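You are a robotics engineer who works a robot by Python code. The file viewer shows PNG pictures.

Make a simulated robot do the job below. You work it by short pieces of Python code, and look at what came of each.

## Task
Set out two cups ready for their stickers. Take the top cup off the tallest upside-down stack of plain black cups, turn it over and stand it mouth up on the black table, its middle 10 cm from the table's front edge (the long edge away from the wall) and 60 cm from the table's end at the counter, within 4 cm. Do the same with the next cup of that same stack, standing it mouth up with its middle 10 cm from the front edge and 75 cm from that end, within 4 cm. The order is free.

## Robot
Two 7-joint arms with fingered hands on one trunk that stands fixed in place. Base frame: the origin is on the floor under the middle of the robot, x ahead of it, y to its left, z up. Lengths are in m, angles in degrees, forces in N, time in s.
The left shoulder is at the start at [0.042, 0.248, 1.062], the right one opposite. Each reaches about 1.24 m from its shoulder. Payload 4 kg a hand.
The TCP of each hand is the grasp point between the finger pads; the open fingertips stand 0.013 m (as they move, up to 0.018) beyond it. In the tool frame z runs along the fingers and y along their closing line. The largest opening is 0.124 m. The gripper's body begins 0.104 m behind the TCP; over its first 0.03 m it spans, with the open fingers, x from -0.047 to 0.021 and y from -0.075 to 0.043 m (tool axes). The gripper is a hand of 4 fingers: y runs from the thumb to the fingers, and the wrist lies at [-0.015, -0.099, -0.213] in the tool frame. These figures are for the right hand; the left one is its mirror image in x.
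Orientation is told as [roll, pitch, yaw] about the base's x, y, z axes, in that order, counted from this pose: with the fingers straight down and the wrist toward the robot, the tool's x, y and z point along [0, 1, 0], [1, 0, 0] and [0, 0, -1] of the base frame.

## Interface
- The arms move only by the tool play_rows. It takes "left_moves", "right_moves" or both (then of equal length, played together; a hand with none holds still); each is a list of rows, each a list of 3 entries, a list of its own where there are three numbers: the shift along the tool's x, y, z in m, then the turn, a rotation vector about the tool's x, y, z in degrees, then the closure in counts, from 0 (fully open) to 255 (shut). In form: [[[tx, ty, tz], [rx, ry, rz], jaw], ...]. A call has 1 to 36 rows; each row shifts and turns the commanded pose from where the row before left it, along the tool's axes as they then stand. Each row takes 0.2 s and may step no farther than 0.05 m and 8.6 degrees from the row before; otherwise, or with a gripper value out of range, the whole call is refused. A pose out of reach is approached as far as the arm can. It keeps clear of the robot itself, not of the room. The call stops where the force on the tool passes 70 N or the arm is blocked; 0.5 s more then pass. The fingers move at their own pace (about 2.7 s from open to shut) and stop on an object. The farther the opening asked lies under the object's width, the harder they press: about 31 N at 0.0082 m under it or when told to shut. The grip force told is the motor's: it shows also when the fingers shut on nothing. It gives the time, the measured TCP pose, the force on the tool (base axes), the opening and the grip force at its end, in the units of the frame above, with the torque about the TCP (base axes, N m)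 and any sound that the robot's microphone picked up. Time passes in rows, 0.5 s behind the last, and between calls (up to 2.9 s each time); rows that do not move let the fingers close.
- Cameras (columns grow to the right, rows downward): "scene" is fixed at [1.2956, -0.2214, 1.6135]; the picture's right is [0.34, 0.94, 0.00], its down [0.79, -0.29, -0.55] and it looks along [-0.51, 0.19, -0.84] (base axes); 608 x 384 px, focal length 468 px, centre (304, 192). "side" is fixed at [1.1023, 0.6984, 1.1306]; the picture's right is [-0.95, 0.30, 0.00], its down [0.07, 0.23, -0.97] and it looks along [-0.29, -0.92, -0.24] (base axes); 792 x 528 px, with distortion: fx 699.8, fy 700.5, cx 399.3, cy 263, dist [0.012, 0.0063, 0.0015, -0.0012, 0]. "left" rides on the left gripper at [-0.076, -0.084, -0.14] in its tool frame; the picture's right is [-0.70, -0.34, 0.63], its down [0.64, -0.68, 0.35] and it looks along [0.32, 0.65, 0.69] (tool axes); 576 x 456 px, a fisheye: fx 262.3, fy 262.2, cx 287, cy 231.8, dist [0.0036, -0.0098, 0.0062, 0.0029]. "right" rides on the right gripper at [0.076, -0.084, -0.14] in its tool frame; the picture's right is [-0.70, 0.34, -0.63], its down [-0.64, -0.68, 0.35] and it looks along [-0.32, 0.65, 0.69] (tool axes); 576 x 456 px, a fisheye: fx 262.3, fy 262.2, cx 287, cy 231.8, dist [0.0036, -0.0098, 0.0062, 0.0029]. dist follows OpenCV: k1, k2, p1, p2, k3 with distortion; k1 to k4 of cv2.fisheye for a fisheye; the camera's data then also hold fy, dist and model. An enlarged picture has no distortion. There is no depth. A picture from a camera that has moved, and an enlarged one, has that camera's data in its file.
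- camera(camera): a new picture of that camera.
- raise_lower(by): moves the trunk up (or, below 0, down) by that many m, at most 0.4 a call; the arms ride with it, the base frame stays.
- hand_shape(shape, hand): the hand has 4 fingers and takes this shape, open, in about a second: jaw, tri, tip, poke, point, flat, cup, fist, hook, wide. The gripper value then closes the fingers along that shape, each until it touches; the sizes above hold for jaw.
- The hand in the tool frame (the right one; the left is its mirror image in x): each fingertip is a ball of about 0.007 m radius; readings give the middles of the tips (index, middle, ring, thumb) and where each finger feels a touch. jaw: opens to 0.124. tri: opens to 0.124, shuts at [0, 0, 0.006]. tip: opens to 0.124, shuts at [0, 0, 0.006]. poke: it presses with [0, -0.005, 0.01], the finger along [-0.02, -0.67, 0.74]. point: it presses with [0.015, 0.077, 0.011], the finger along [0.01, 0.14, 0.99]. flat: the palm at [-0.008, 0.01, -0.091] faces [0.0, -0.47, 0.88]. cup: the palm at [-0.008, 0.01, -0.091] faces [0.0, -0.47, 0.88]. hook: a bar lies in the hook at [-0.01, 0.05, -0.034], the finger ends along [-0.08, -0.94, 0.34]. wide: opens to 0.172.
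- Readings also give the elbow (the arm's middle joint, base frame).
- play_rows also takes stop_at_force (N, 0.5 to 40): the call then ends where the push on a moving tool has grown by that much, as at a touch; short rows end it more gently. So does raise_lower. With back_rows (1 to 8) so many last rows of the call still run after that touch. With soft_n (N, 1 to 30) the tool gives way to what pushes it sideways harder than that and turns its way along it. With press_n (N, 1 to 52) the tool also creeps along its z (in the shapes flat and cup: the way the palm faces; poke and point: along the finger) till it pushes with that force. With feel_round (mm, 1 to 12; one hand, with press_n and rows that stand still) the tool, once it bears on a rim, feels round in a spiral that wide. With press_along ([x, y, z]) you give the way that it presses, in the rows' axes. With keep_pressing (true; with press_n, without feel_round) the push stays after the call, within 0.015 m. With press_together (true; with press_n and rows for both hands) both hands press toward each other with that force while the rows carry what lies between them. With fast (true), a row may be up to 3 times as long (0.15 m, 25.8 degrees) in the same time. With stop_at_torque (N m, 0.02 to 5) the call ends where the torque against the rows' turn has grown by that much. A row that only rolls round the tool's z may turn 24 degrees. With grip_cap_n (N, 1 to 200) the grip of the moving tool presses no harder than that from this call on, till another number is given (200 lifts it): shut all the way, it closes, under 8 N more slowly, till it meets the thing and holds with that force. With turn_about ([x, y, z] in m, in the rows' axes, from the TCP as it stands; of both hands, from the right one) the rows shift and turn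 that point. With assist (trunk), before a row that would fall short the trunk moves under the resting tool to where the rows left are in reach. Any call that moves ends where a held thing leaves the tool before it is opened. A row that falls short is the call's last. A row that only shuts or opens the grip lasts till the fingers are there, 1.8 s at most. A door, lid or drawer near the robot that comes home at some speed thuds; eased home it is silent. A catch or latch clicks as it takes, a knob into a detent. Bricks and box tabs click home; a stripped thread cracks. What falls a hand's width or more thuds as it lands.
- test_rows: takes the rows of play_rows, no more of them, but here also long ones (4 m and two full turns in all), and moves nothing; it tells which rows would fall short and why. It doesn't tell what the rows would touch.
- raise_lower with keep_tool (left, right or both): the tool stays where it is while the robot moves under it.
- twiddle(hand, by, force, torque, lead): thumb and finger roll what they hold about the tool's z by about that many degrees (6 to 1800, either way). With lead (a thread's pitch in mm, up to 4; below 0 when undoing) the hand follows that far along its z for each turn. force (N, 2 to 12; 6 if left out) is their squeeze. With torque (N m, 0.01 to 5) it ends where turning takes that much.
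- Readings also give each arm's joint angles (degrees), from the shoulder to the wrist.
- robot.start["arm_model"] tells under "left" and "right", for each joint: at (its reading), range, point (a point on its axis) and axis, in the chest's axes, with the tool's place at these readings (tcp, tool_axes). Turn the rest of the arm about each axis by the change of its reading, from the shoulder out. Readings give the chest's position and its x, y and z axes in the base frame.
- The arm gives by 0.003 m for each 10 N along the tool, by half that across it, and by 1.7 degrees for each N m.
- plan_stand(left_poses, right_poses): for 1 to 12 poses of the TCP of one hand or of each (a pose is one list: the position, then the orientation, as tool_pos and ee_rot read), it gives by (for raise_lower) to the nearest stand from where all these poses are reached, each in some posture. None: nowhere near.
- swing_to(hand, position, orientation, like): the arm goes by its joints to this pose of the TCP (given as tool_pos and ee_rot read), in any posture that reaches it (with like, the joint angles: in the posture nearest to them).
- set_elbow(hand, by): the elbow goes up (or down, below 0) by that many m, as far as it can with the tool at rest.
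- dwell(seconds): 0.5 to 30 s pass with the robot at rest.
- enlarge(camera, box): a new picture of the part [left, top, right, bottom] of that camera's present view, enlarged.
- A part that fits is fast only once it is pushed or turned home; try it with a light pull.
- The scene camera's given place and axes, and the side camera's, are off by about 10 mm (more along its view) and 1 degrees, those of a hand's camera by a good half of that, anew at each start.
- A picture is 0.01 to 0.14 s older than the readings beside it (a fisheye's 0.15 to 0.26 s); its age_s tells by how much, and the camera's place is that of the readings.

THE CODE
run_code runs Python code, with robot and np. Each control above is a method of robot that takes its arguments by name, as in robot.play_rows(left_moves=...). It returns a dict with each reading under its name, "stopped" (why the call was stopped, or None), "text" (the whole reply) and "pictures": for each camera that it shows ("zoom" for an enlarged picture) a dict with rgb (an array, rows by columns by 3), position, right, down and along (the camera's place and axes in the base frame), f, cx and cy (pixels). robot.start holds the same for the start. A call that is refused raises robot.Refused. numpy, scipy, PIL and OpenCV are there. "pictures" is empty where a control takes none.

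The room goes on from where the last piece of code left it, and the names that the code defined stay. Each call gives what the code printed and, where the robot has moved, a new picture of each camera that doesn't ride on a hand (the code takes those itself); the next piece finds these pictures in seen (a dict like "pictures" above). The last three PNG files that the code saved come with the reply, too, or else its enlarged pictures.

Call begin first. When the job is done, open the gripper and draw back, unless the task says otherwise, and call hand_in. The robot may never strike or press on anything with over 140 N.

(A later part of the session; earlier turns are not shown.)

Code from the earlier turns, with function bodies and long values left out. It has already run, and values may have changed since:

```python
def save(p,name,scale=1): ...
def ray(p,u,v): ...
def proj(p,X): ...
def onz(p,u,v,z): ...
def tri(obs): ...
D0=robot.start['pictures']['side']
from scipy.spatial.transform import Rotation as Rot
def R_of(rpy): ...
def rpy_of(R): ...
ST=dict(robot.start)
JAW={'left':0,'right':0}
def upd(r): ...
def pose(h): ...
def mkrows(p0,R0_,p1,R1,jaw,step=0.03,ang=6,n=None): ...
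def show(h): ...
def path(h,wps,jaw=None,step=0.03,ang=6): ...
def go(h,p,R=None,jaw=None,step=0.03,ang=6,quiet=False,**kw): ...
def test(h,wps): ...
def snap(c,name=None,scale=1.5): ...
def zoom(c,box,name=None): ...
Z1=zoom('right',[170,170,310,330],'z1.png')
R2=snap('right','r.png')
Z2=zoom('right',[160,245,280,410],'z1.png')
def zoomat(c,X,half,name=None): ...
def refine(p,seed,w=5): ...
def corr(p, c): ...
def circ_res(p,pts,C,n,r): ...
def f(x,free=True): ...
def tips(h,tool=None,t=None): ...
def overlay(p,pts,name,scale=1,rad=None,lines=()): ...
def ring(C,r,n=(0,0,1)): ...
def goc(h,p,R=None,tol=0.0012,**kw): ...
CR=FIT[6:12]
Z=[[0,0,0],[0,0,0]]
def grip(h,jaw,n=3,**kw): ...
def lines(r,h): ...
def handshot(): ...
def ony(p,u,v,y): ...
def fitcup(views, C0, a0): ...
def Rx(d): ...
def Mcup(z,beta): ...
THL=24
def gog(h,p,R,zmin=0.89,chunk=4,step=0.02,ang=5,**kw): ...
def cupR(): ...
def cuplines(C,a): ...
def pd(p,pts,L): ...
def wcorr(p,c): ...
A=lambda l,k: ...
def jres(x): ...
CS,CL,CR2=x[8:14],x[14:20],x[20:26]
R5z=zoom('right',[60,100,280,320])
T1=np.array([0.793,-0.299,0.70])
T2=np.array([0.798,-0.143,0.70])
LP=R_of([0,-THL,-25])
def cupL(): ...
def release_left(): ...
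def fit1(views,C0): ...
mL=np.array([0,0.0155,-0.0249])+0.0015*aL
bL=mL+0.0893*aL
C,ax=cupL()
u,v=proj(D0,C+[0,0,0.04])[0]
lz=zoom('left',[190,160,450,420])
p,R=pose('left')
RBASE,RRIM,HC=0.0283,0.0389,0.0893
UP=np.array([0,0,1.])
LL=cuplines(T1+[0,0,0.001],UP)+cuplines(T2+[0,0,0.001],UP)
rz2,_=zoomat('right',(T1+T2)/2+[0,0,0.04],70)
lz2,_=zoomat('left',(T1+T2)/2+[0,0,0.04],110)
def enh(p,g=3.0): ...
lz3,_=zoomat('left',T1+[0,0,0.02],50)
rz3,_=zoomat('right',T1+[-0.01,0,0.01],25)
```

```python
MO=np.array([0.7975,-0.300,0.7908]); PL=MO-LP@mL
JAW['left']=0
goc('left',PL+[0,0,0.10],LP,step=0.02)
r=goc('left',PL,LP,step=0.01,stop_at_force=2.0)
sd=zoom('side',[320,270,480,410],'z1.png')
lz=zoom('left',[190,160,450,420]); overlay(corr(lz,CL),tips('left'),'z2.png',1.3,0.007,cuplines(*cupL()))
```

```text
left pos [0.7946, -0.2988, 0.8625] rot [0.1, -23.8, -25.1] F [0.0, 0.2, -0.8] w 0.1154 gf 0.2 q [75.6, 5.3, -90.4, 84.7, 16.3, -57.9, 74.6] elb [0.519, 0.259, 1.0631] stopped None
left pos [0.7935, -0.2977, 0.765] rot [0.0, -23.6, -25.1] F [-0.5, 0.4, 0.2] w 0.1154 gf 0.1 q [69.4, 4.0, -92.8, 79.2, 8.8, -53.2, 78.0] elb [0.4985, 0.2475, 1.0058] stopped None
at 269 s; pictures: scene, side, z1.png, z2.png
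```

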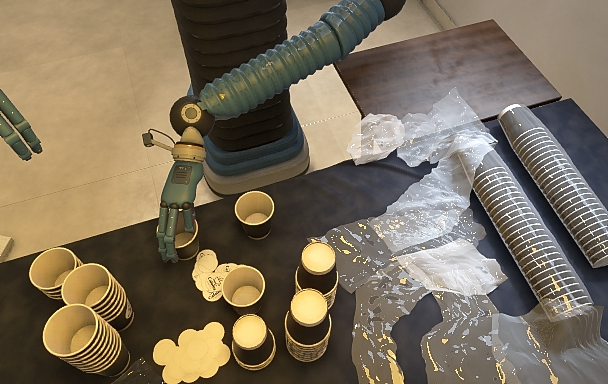

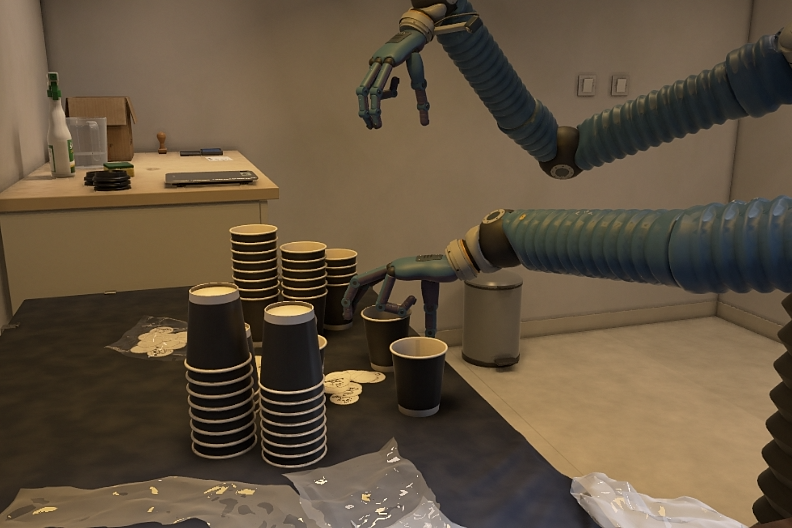

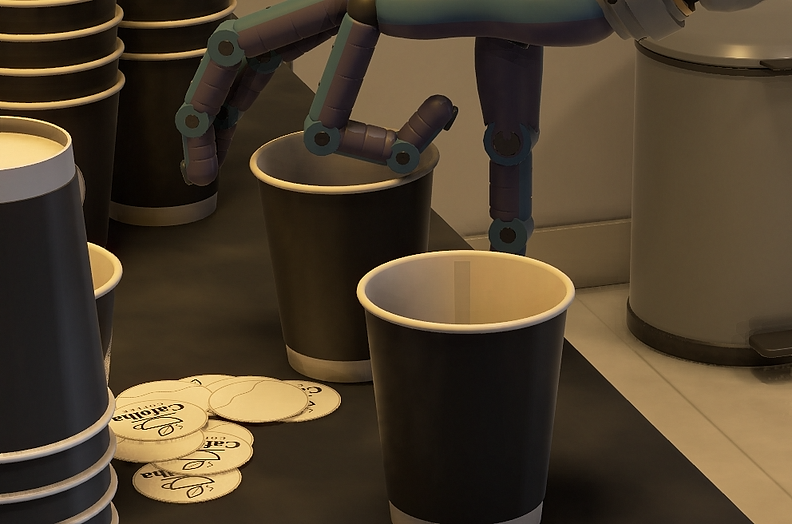

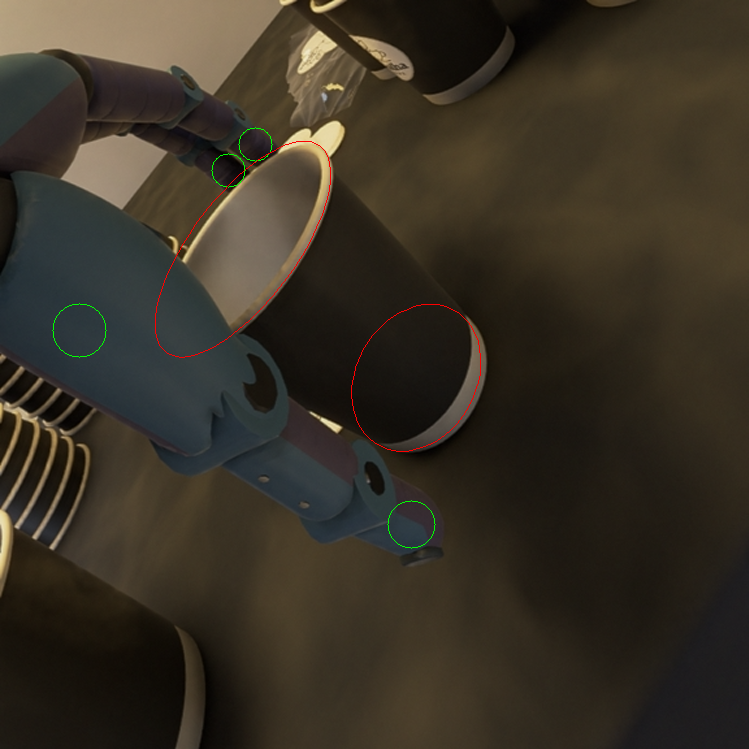

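```python
grip('left',70,2,grip_cap_n=3)
r=grip('left',255,6,grip_cap_n=3); print(ST['left_touch'],ST['left_gripper_width'],ST['left_gripper_force'])
p,R=pose('left'); r=go('left',p+[0,0,0.025],R,step=0.004); print(ST['left_touch'],ST['left_gripper_width'])
C,ax=cupL()
sd=zoom('side',[320,250,480,390]); overlay(sd,tips('left'),'z1.png',1.3,0.007,cuplines(C,ax))
lz=zoom('left',[190,160,450,420]); overlay(corr(lz,CL),tips('left'),'z2.png',1.3,0.007,cuplines(C,ax))
rz,_=zoomat('right',C+[0,0,0.03],45); overlay(corr(rz,CR2),tips('left'),'z3.png',1.3,0.007,cuplines(C,ax))
```

```text
[[-0.0084, 0.0489, -0.0091], [0.0078, 0.0413, 0.0024], None, [-0.0015, -0.0239, -0.0213]] 0.0832 3.4
left pos [0.7942, -0.298, 0.7886] rot [0.0, -23.6, -25.1] F [0.1, 0.1, -0.7] w 0.083 gf 2.8 q [70.9, 4.4, -92.2, 80.8, 10.7, -54.4, 77.0] elb [0.5038, 0.2529, 1.0206] stopped None
[[-0.0083, 0.0486, -0.009], [0.008, 0.0406, 0.0017], None, [-0.0013, -0.0241, -0.0203]] 0.083
at 276 s; pictures: scene, side, z1.png, z2.png, z3.png
```

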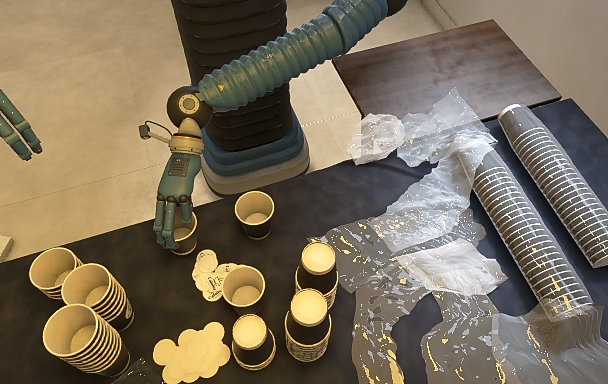

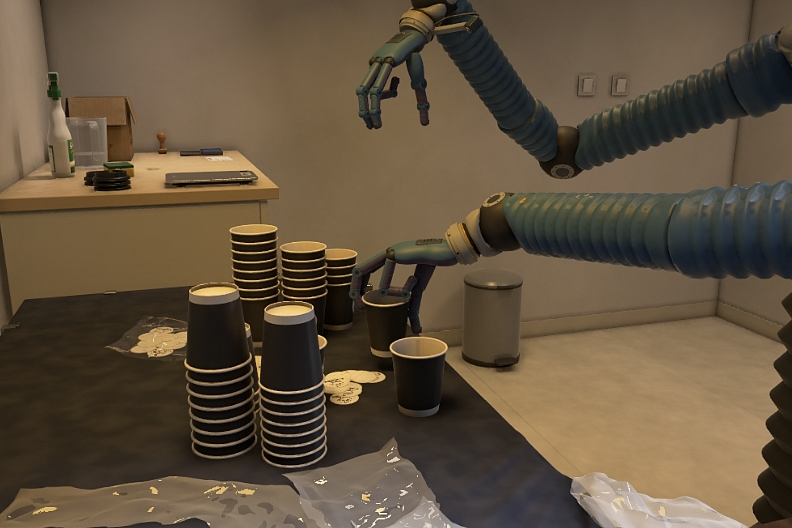

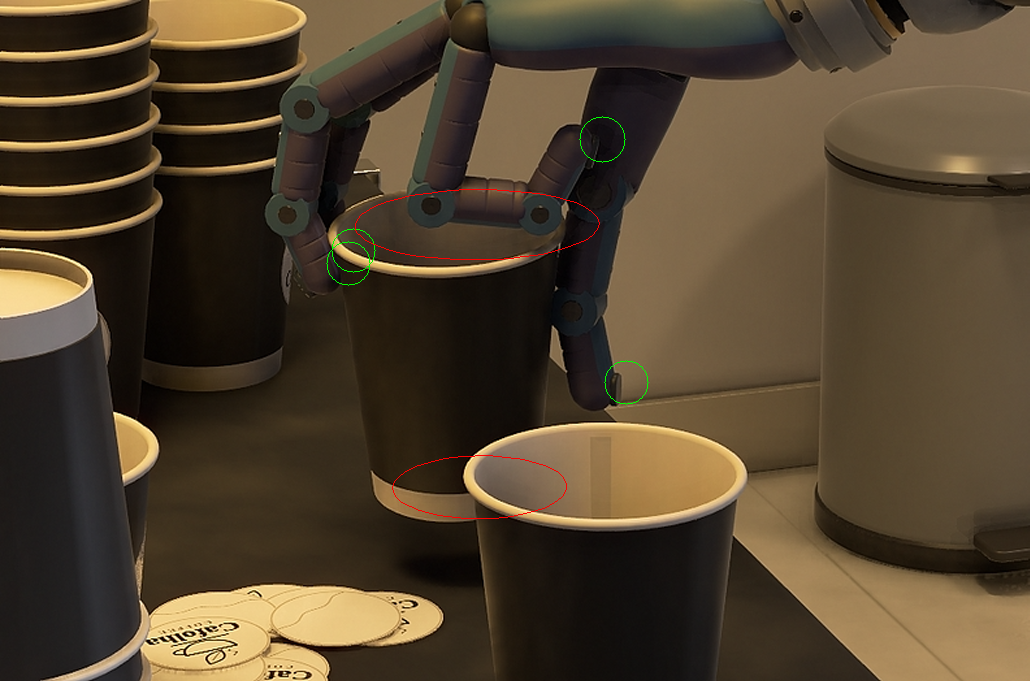

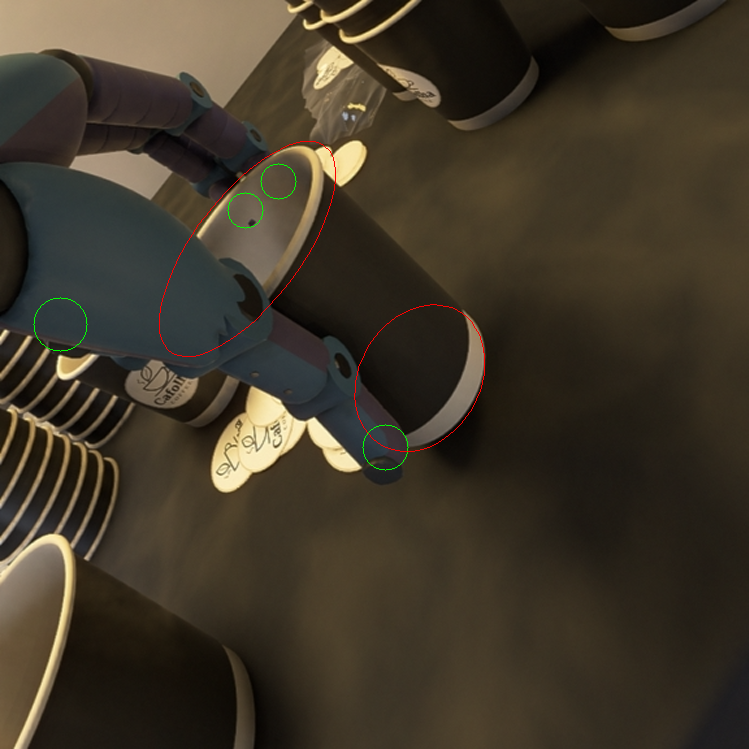

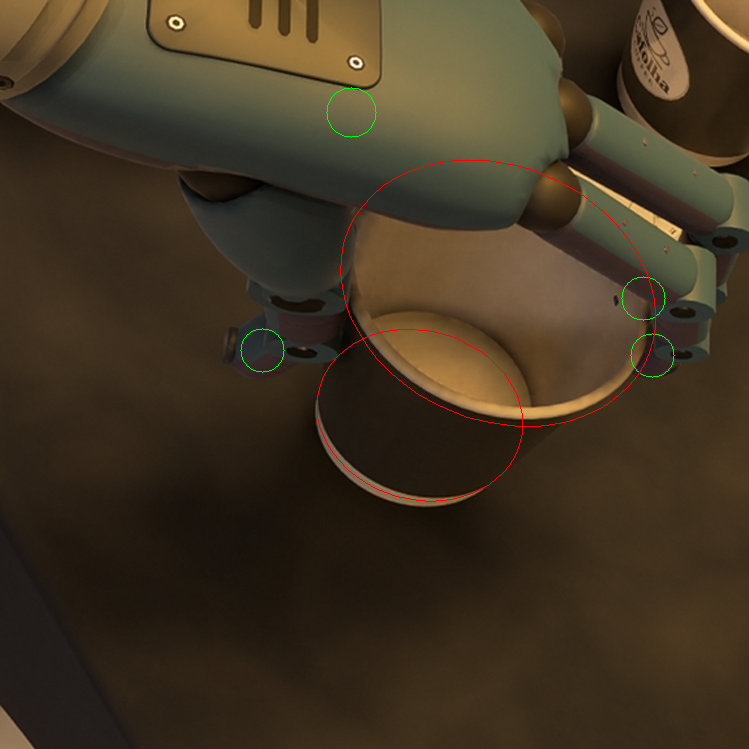

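```python
LP2=Rot.from_rotvec(np.radians([2.0,-2.3,0])).as_matrix()@LP
T1=np.array([0.794,-0.304,0.70])
goc('left',T1+[0,0,0.012]-LP2@bL,LP2,step=0.005,ang=1.5)
sd=zoom('side',[320,270,480,410],'z1.png')
r=go('left',T1+[0,0,-0.002]-LP2@bL,LP2,step=0.001,stop_at_force=1.0)
print(cupL(),ST['left_touch'])
r=upd(robot.dwell(seconds=0.6)); print(ST['left_mean force'])
sd=zoom('side',[320,270,480,410],'z2.png')
rz,_=zoomat('right',T1+[0,0,0.04],45); overlay(corr(rz,CR2),[],'z3.png',1.3,0.007,cuplines(T1,UP))
```

```text
left pos [0.7868, -0.3043, 0.7732] rot [3.0, -25.3, -25.9] F [0.5, -0.9, -0.7] w 0.0828 gf 2.7 q [70.2, 3.2, -93.9, 80.3, 6.7, -56.3, 78.5] elb [0.5023, 0.238, 1.0116] stopped None
left pos [0.7895, -0.3062, 0.7634] rot [3.1, -25.2, -26.3] F [0.8, 0.3, 0.7] w 0.0828 gf 3.0 q [69.5, 3.0, -93.9, 79.3, 6.2, -55.1, 78.3] elb [0.4961, 0.239, 1.0078] stopped stopped in row 14 (left hand): the force on the tool changed by as much as was asked; the commanded pose now lies on the row's line, as far along as the tool got
(array([ 0.7956, -0.3057,  0.7018]), array([-0.0402, -0.0353,  0.9986])) [[-0.0083, 0.0499, -0.0095], [0.0081, 0.041, 0.0018], None, [-0.0011, -0.0233, -0.0177]]
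[0.31, 0.35, 0.52]
at 281 s; pictures: scene, side, z1.png, z2.png, z3.png
```

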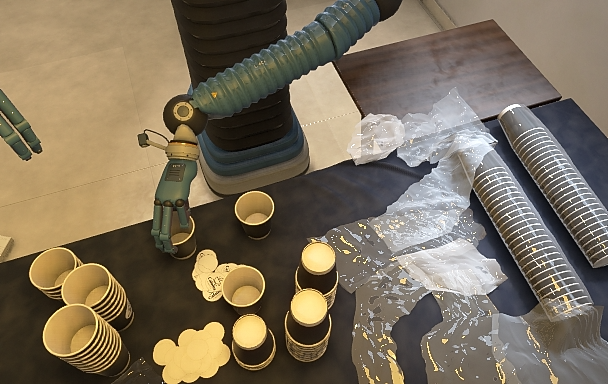

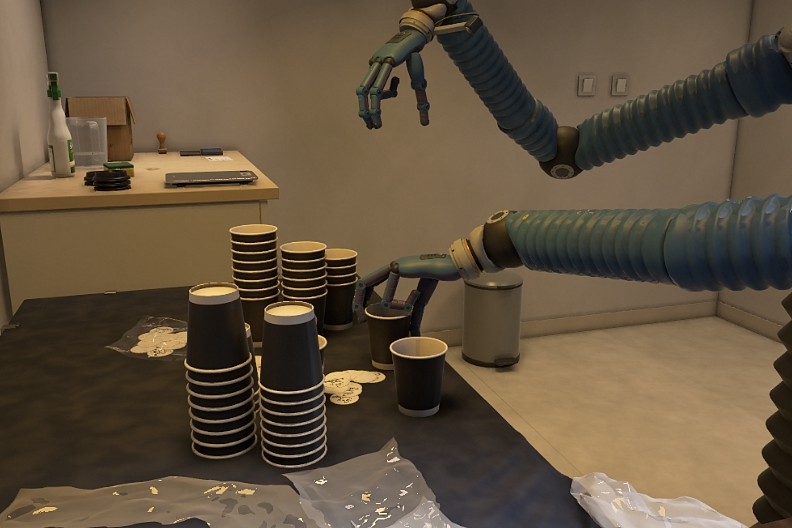

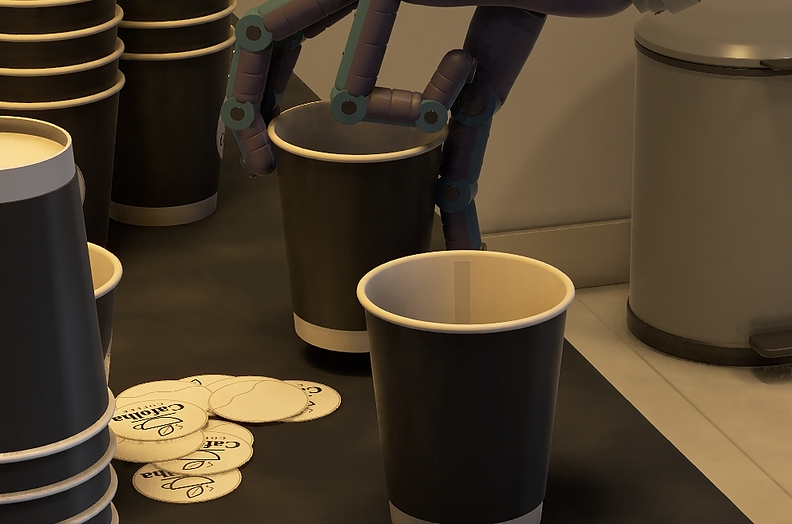

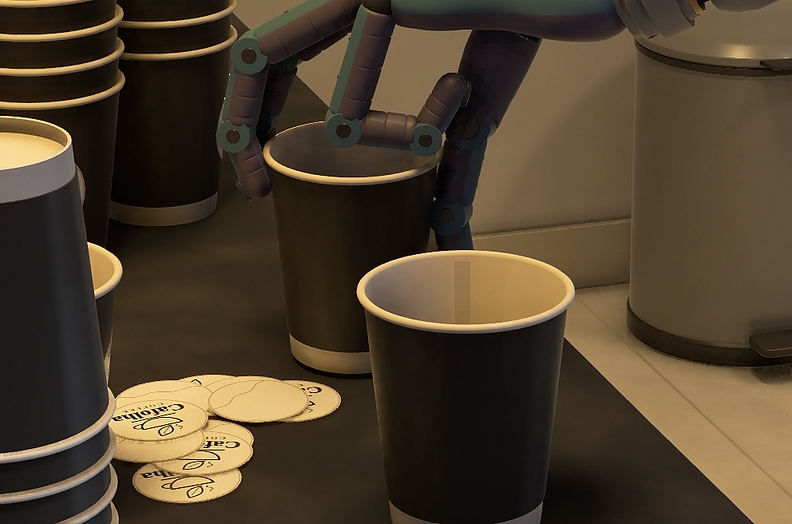

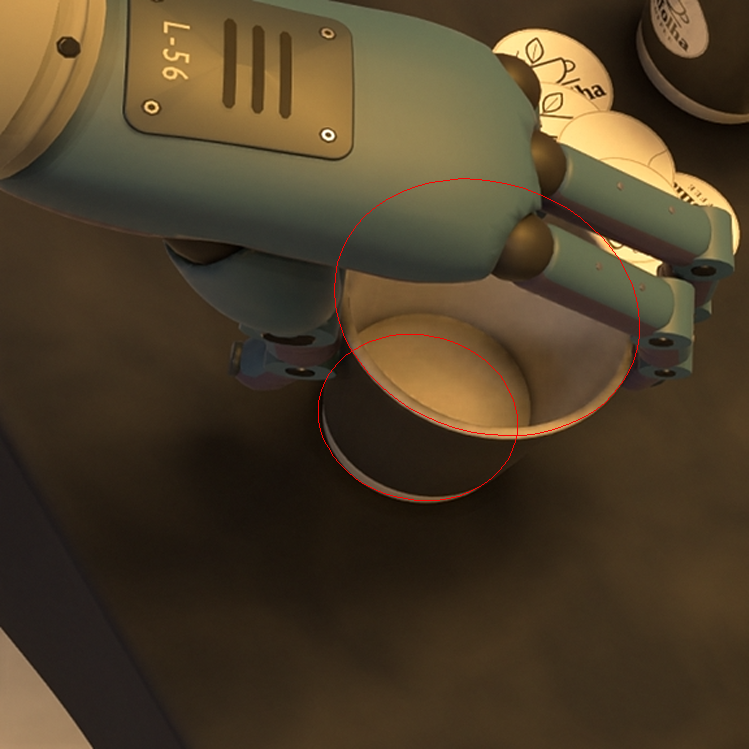

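```python
def release_left():
    p,R=pose('left'); up=R.T@np.array([0,0,1.])
    rows=[[(up*0.0002).tolist(),[0,0,0],50],[(up*0.001).tolist(),[0,0,0],50],[(up*0.002).tolist(),[0,0,0],50],[(up*0.003).tolist(),[0,0,0],50],[(up*0.003).tolist(),[0,0,0],50],Z+[10]]
    JAW['left']=10
    return upd(robot.play_rows(left_moves=rows))
zz=zoom('side',[355,335,425,380],'z1.png')
r=release_left()
p,R=pose('left')
go('left',p+[0,0,0.02],R,step=0.005)
go('left',p+[0,0,0.17],R,step=0.015)
sd=zoom('side',[330,290,490,430],'z2.png')
rz,_=zoomat('right',T1+[0,0,0.04],45); overlay(corr(rz,CR2),[],'z3.png',1.3,0.007,cuplines(T1,UP))
```

```text
left pos [0.7893, -0.3045, 0.7914] rot [3.1, -25.2, -26.2] F [0.7, 0.1, 0.3] w 0.1153 gf 0.1 q [70.8, 3.4, -92.6, 81.2, 8.1, -56.7, 76.6] elb [0.5024, 0.2391, 1.0155] stopped None
left pos [0.7867, -0.3063, 0.944] rot [3.0, -25.2, -26.3] F [-1.1, -0.2, 0.5] w 0.1153 gf 0.1 q [80.0, 4.6, -87.8, 87.9, 19.5, -63.6, 71.1] elb [0.5277, 0.2519, 1.1029] stopped None
at 293 s; pictures: scene, side, z1.png, z2.png, z3.png
```

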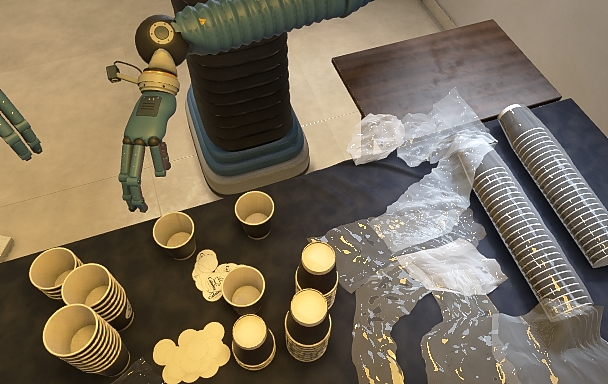

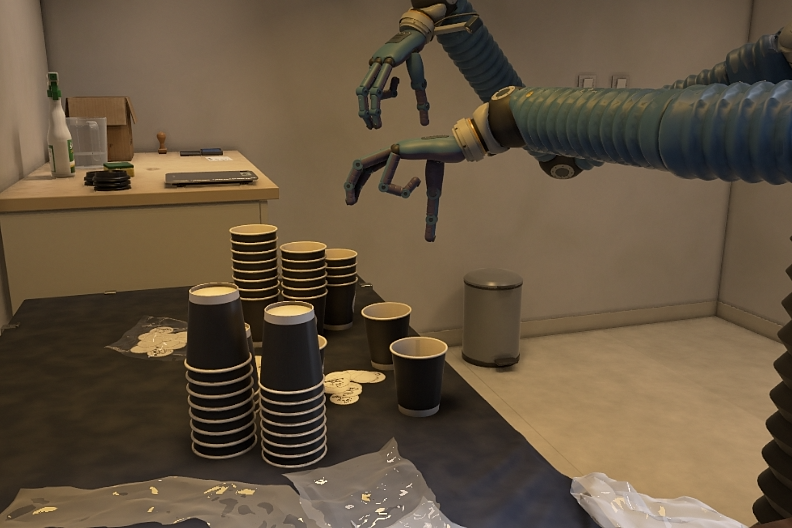

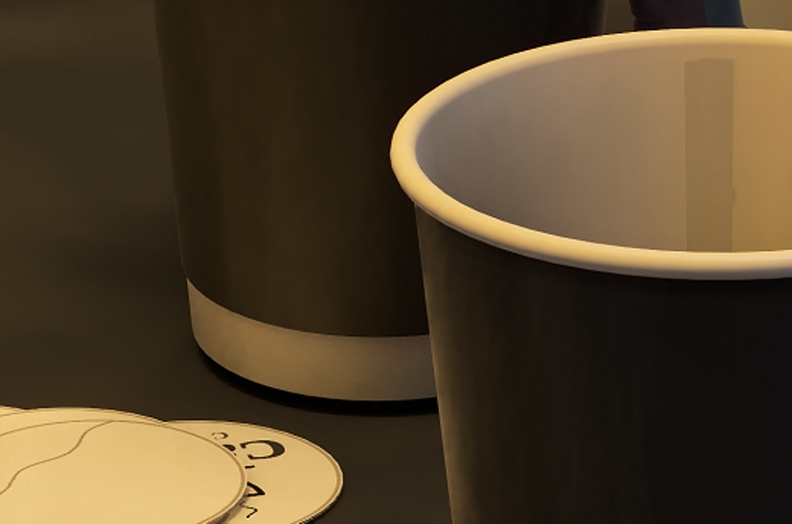

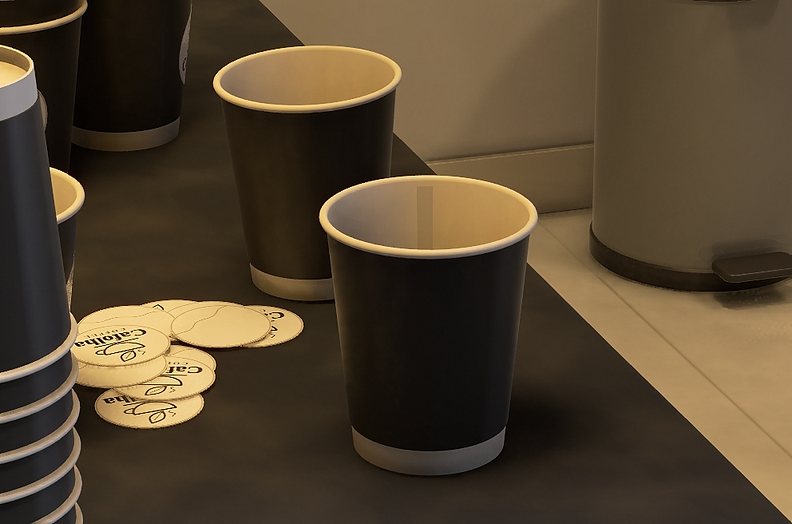

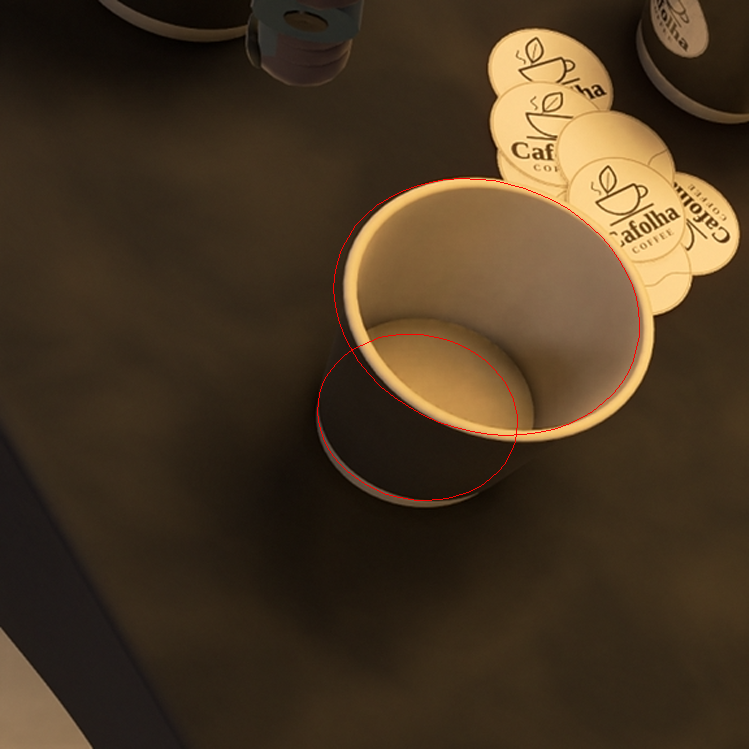

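```python
for nm,c in (('CR',CR),('CR2',CR2)):
    z1_,z2_,r2_=corr(Z1,c),corr(Z2,c),corr(R2,c)
    print(nm,'corner',onz(z1_,389,397,0.70),'end',onz(z1_,268,0,0.70),onz(z1_,340,235,0.70),onz(z2_,336,110,0.70),onz(z2_,385,285,0.70))
    print('   front',onz(z1_,271,447,0.70),onz(z2_,257,430,0.70),onz(z2_,100,528,0.70))
    print('   clip',tri([(z1_,308,150),(z2_,314,72)]),tri([(z1_,252,433),(z2_,234,432)]))
q=corr(R5z,CR2); print('front near the cups',[onz(q,u/1.5,v/1.5,0.70) for u,v in((100,453),(300,634),(500,815))])
print('sticker',onz(q,392/1.5,420/1.5,0.701),onz(q,355/1.5,416/1.5,0.701),onz(q,395/1.5,447/1.5,0.701),onz(q,445/1.5,444/1.5,0.701))
x=fit1([(corr(rz,CR2),A([(317,415),(340,470),(380,497),(425,507),(470,499)],1.3),A([(349,290),(385,215),(470,183),(570,203),(630,260),(649,325),(620,400),(525,436),(430,410),(375,360)],1.3))],T1)
```

```text
CR corner [ 0.7004 -0.8887  0.7   ] end [ 1.0391 -0.8932  0.7   ] [ 0.8312 -0.8908  0.7   ] [ 0.8707 -0.8906  0.7   ] [ 0.7393 -0.8893  0.7   ]
   front [ 0.6946 -0.7837  0.7   ] [ 0.6992 -0.7825  0.7   ] [ 0.6983 -0.6982  0.7   ]
   clip (array([ 0.901 , -0.8779,  0.7098]), [0.0011, 0.0011]) (array([ 0.7075, -0.7676,  0.7102]), [0.0005, 0.0005])
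CR2 corner [ 0.6989 -0.8881  0.7   ] end [ 1.0372 -0.8927  0.7   ] [ 0.8295 -0.8902  0.7   ] [ 0.8691 -0.8902  0.7   ] [ 0.738  -0.8888  0.7   ]
   front [ 0.6931 -0.7833  0.7   ] [ 0.698  -0.7822  0.7   ] [ 0.6971 -0.6981  0.7   ]
   clip (array([ 0.8994, -0.8777,  0.7092]), [0.0011, 0.0011]) (array([ 0.706 , -0.7676,  0.7092]), [0.0006, 0.0006])
front near the cups [array([ 0.6981, -0.2109,  0.7   ]), array([ 0.6978, -0.3601,  0.7   ]), array([ 0.6975, -0.5324,  0.7   ])]
sticker [ 0.8345 -0.2641  0.701 ] [ 0.8174 -0.2506  0.701 ] [ 0.822  -0.2827  0.701 ] [ 0.8506 -0.2972  0.701 ]
[ 0.7923 -0.3067  0.7018] tilt deg [2.5957 0.2359] rms 1.1859424330348745
at 293 s; pictures: none, as the robot has not moved
```

```python
MO=np.array([0.7975,-0.3062,0.7908]); LPg=Rot.from_rotvec(np.radians([0,2.0,0])).as_matrix()@LP; PL=MO-LPg@mL
JAW['left']=0
goc('left',PL+[0,0,0.10],LPg,step=0.02)
r=goc('left',PL,LPg,step=0.01,stop_at_force=2.0)
assert not r['stopped']
grip('left',70,2,grip_cap_n=3)
r=grip('left',255,6,grip_cap_n=3); print(ST['left_touch'],ST['left_gripper_width'],ST['left_gripper_force'])
p,R=pose('left'); r=go('left',p+[0,0,0.02],R,step=0.004); print(ST['left_touch'],ST['left_gripper_width'])
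T1=np.array([0.802,-0.305,0.70]); LP3=R_of([0,-THL,-58])
goc('left',T1+[0,0,0.016]-LP3@bL,LP3,step=0.005,ang=4)
C,ax=cupL(); print(C,ax)
sd=zoom('side',[310,260,470,400]); overlay(sd,tips('left'),'z1.png',1.3,0.007,cuplines(C,ax))
lz=zoom('left',[190,160,450,420]); overlay(corr(lz,CL),tips('left'),'z2.png',1.3,0.007,cuplines(C,ax))
rz,_=zoomat('right',C+[0,0,0.03],45); overlay(corr(rz,CR2),tips('left'),'z3.png',1.3,0.007,cuplines(C,ax))
```

```text
left pos [0.7939, -0.306, 0.8608] rot [-0.7, -22.2, -24.6] F [0.0, 0.5, 1.0] w 0.1225 gf 0.1 q [75.1, 4.5, -89.4, 83.6, 18.3, -57.9, 73.1] elb [0.5135, 0.2516, 1.0597] stopped None
left pos [0.7921, -0.3046, 0.7628] rot [-0.8, -22.0, -24.7] F [-1.2, 0.5, -0.4] w 0.1225 gf 0.1 q [69.3, 3.1, -92.1, 78.0, 11.3, -53.0, 76.4] elb [0.5004, 0.2408, 1.0053] stopped None
[[-0.0077, 0.0483, -0.0099], [0.0084, 0.0402, 0.0011], None, [-0.0018, -0.0243, -0.026]] 0.0824 3.2
left pos [0.7921, -0.3052, 0.7823] rot [-0.8, -22.1, -24.6] F [0.4, 0.5, -0.2] w 0.0817 gf 3.1 q [70.2, 3.5, -91.2, 79.4, 12.6, -54.3, 75.3] elb [0.5006, 0.2456, 1.0135] stopped None
[[-0.0076, 0.0475, -0.0112], [0.0086, 0.0387, 0.001], None, [-0.0018, -0.024, -0.0256]] 0.0817
left pos [0.7993, -0.3007, 0.7779] rot [0.2, -23.8, -58.3] F [-0.8, -0.5, -0.1] w 0.0816 gf 3.4 q [81.4, 6.6, -106.4, 74.5, 36.1, -14.6, 52.9] elb [0.5258, 0.274, 1.1047] stopped None
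[ 0.8015 -0.3038  0.7161] [-0.0009 -0.0046  1.    ]
at 308 s; pictures: scene, side, z1.png, z2.png, z3.png
```

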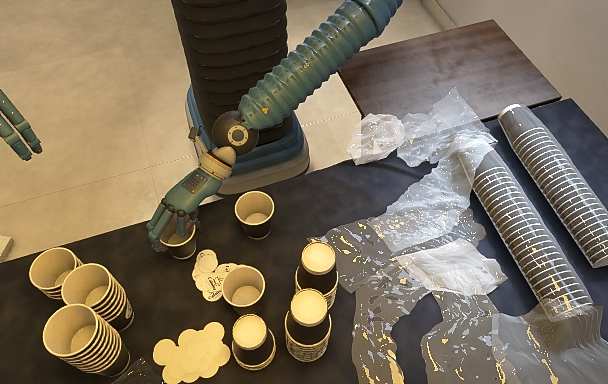

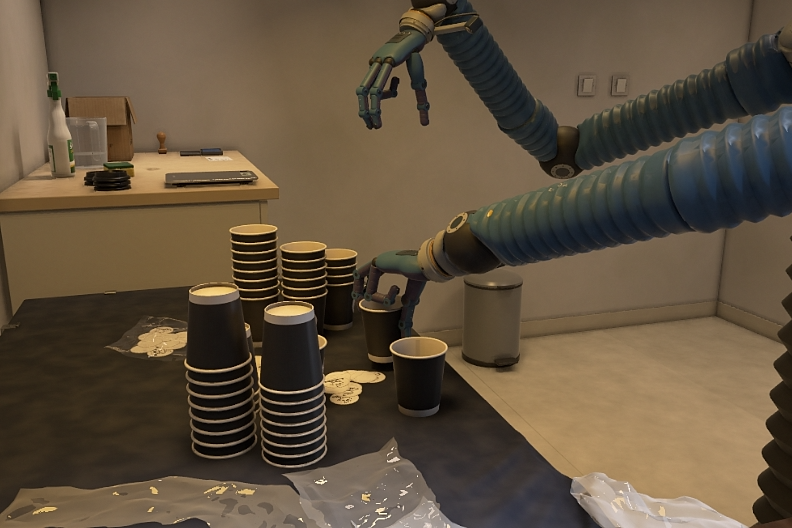

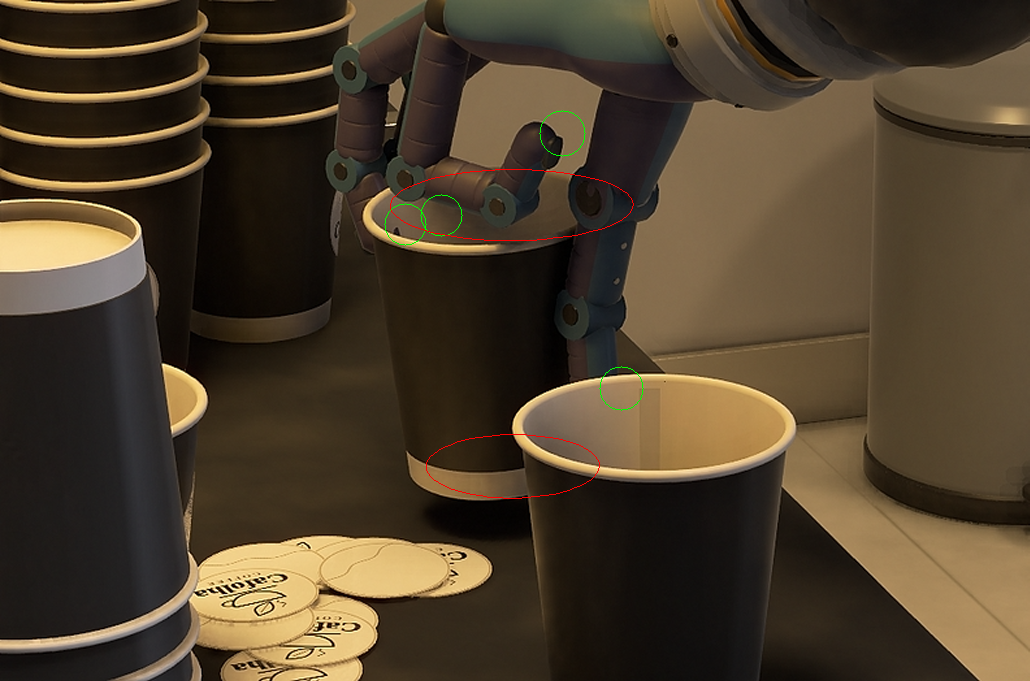

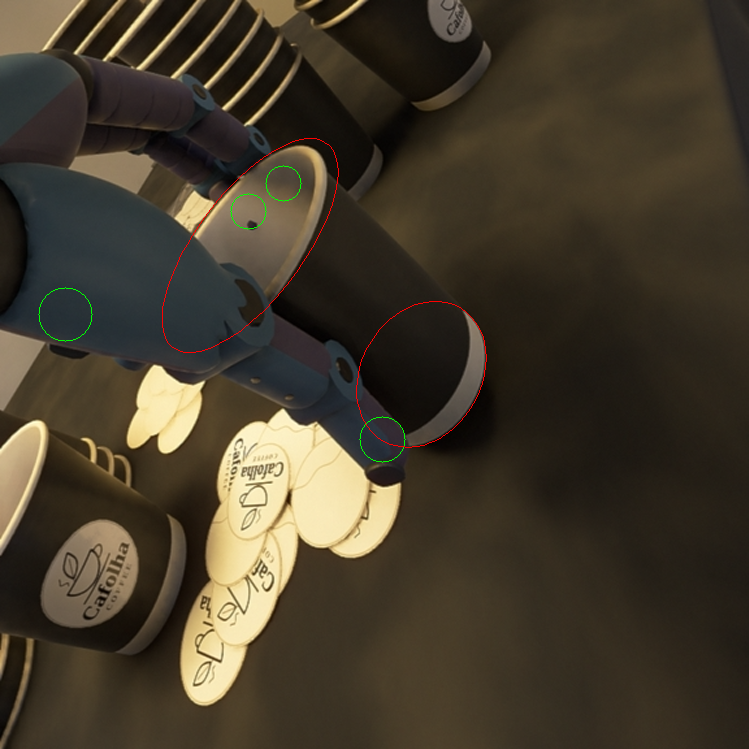

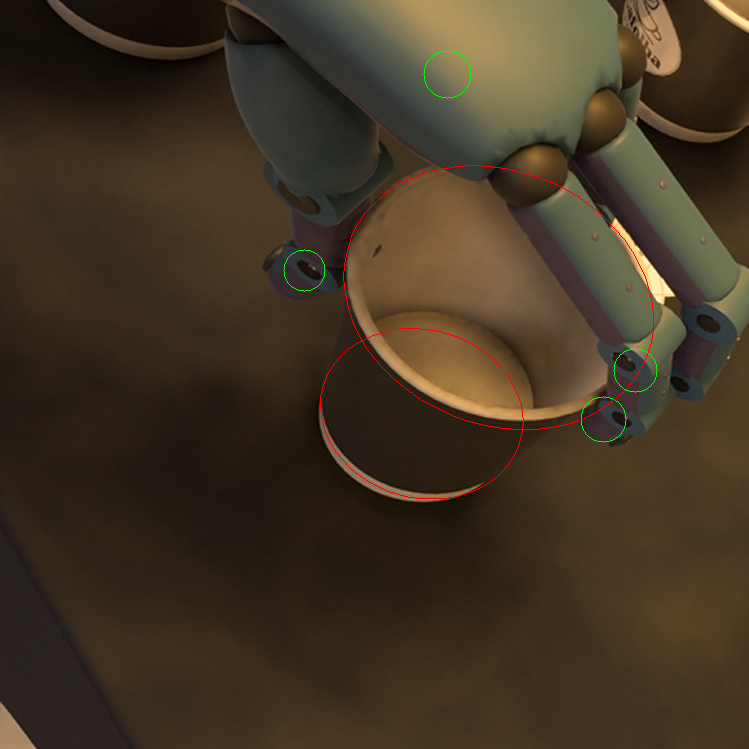

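```python
LP4=Rot.from_rotvec(np.radians([1.0,-1.5,0])).as_matrix()@LP3
goc('left',T1+[0.001,0,0.009]-LP4@bL,LP4,step=0.004,ang=1.5)
r=go('left',T1+[0.001,0,-0.002]-LP4@bL,LP4,step=0.001,stop_at_force=1.0)
print(cupL(),ST['left_touch'])
r=upd(robot.dwell(seconds=0.6)); print(ST['left_mean force'])
r=release_left()
p,R=pose('left')
go('left',p+[0,0,0.02],R,step=0.005)
go('left',p+[0,0,0.17],R,step=0.015)
zz=zoom('side',[345,335,415,380],'z1.png')
sd=zoom('side',[330,290,490,430],'z2.png')
rz,_=zoomat('right',T1+[0,0,0.04],45); overlay(corr(rz,CR2),[],'z3.png',1.3,0.007,cuplines(T1,UP))
```

```text
left pos [0.8002, -0.3024, 0.7709] rot [1.8, -24.2, -58.4] F [-0.4, 0.2, 0.3] w 0.0816 gf 2.8 q [79.3, 6.7, -104.3, 74.5, 32.6, -16.4, 52.6] elb [0.5264, 0.2724, 1.0858] stopped None
left pos [0.7977, -0.3021, 0.763] rot [2.2, -23.8, -58.6] F [0.2, 0.1, -0.2] w 0.0808 gf 2.9 q [78.8, 6.4, -104.3, 74.0, 32.4, -16.5, 52.2] elb [0.5222, 0.2712, 1.0813] stopped stopped in row 11 (left hand): the force on the tool changed by as much as was asked; the commanded pose now lies on the row's line, as far along as the tool got
(array([ 0.8016, -0.3042,  0.7013]), array([-0.028 , -0.0215,  0.9994])) [[-0.0083, 0.0484, -0.0111], [0.0074, 0.0405, 0.0023], None, [-0.0011, -0.0225, -0.0248]]
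[-0.1, -0.13, -0.29]
left pos [0.7976, -0.3025, 0.7925] rot [2.2, -23.8, -58.6] F [0.9, 0.2, 0.2] w 0.1138 gf 0.2 q [81.4, 7.0, -104.6, 76.0, 34.8, -17.6, 52.1] elb [0.5255, 0.2756, 1.1035] stopped None
left pos [0.794, -0.3004, 0.9416] rot [2.2, -23.8, -59.0] F [-0.6, -0.5, -0.3] w 0.1136 gf 0.1 q [97.4, 8.2, -108.7, 83.4, 48.5, -18.9, 53.1] elb [0.5372, 0.2882, 1.2441] stopped None
at 325 s; pictures: scene, side, z1.png, z2.png, z3.png
```

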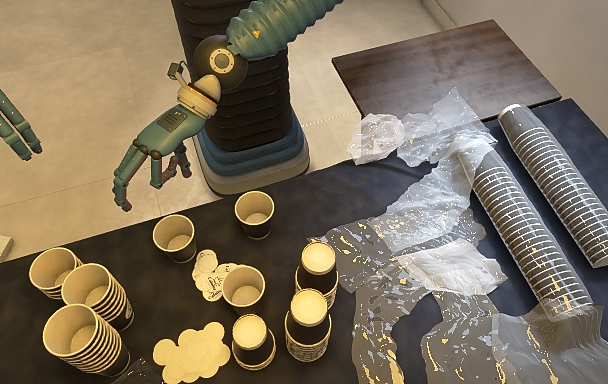

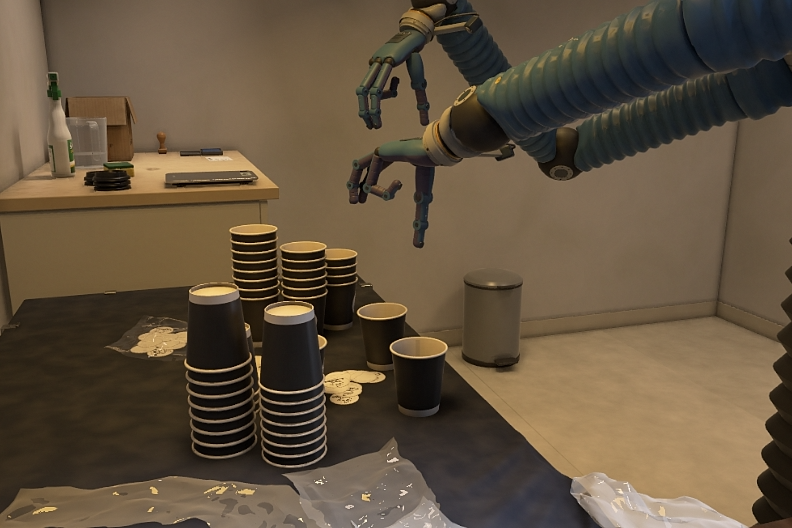

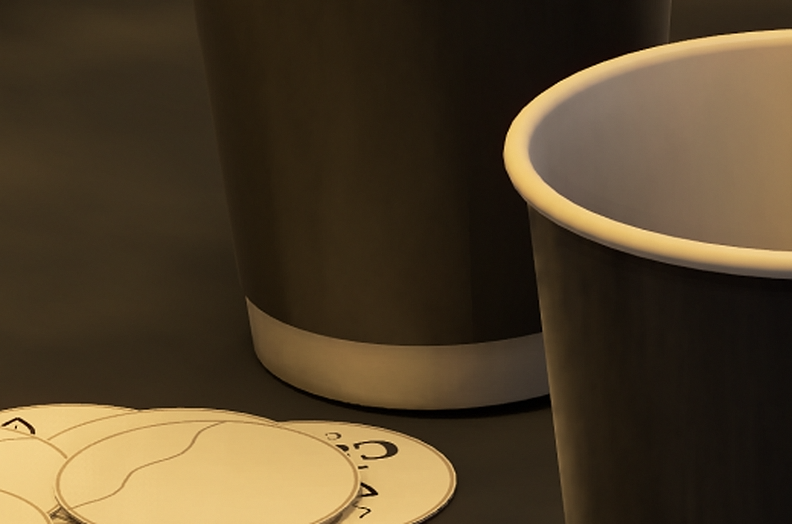

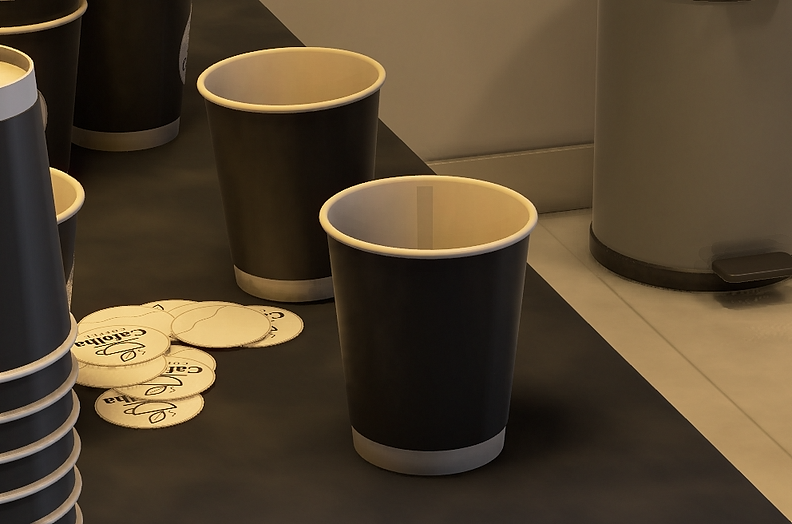

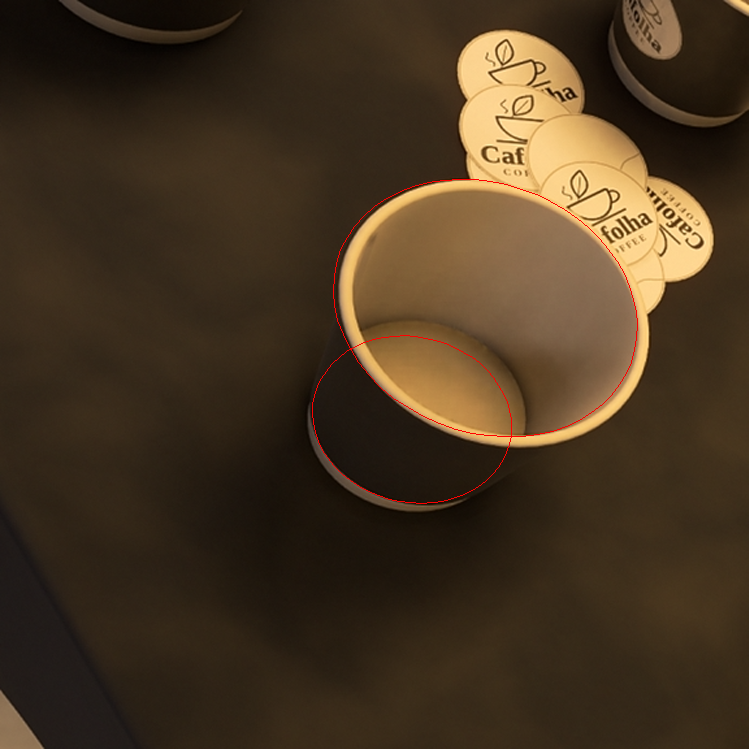

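```python
x=fit1([(corr(rz,CR2),A([(307,415),(330,470),(372,501),(418,511),(462,503)],1.3),A([(345,290),(380,217),(465,184),(565,204),(625,262),(644,330),(615,405),(525,441),(430,417),(372,365)],1.3))],T1)
go('left',[0.76,-0.15,1.02],LP,step=0.025)
go('left',[0.74,0.15,1.12],[0,-10,-15],step=0.03)
sz1=zoom('scene',[135,175,295,285]); save(sz1,'z1.png',1.6)
rz2,_=zoomat('right',(T1+T2)/2+[0,0,0.04],62); save(rz2,'z2.png',1.5)
```

```text
[ 0.7988 -0.3079  0.7036] tilt deg [ 2.3753 -0.2074] rms 1.3725631739473354
left pos [0.7599, -0.1507, 1.0192] rot [-0.3, -23.9, -24.8] F [-0.3, 0.1, 0.3] w 0.1136 gf 0.0 q [94.7, 22.4, -96.1, 106.2, 31.2, -59.9, 79.4] elb [0.5122, 0.4134, 1.2248] stopped None
left pos [0.741, 0.1495, 1.1198] rot [0.1, -10.2, -15.0] F [0.3, 0.2, -0.2] w 0.1136 gf 0.0 q [107.3, 49.5, -95.4, 114.6, 62.3, -62.9, 59.1] elb [0.3688, 0.6205, 1.2957] stopped None
at 329 s; pictures: scene, side, z1.png, z2.png
```

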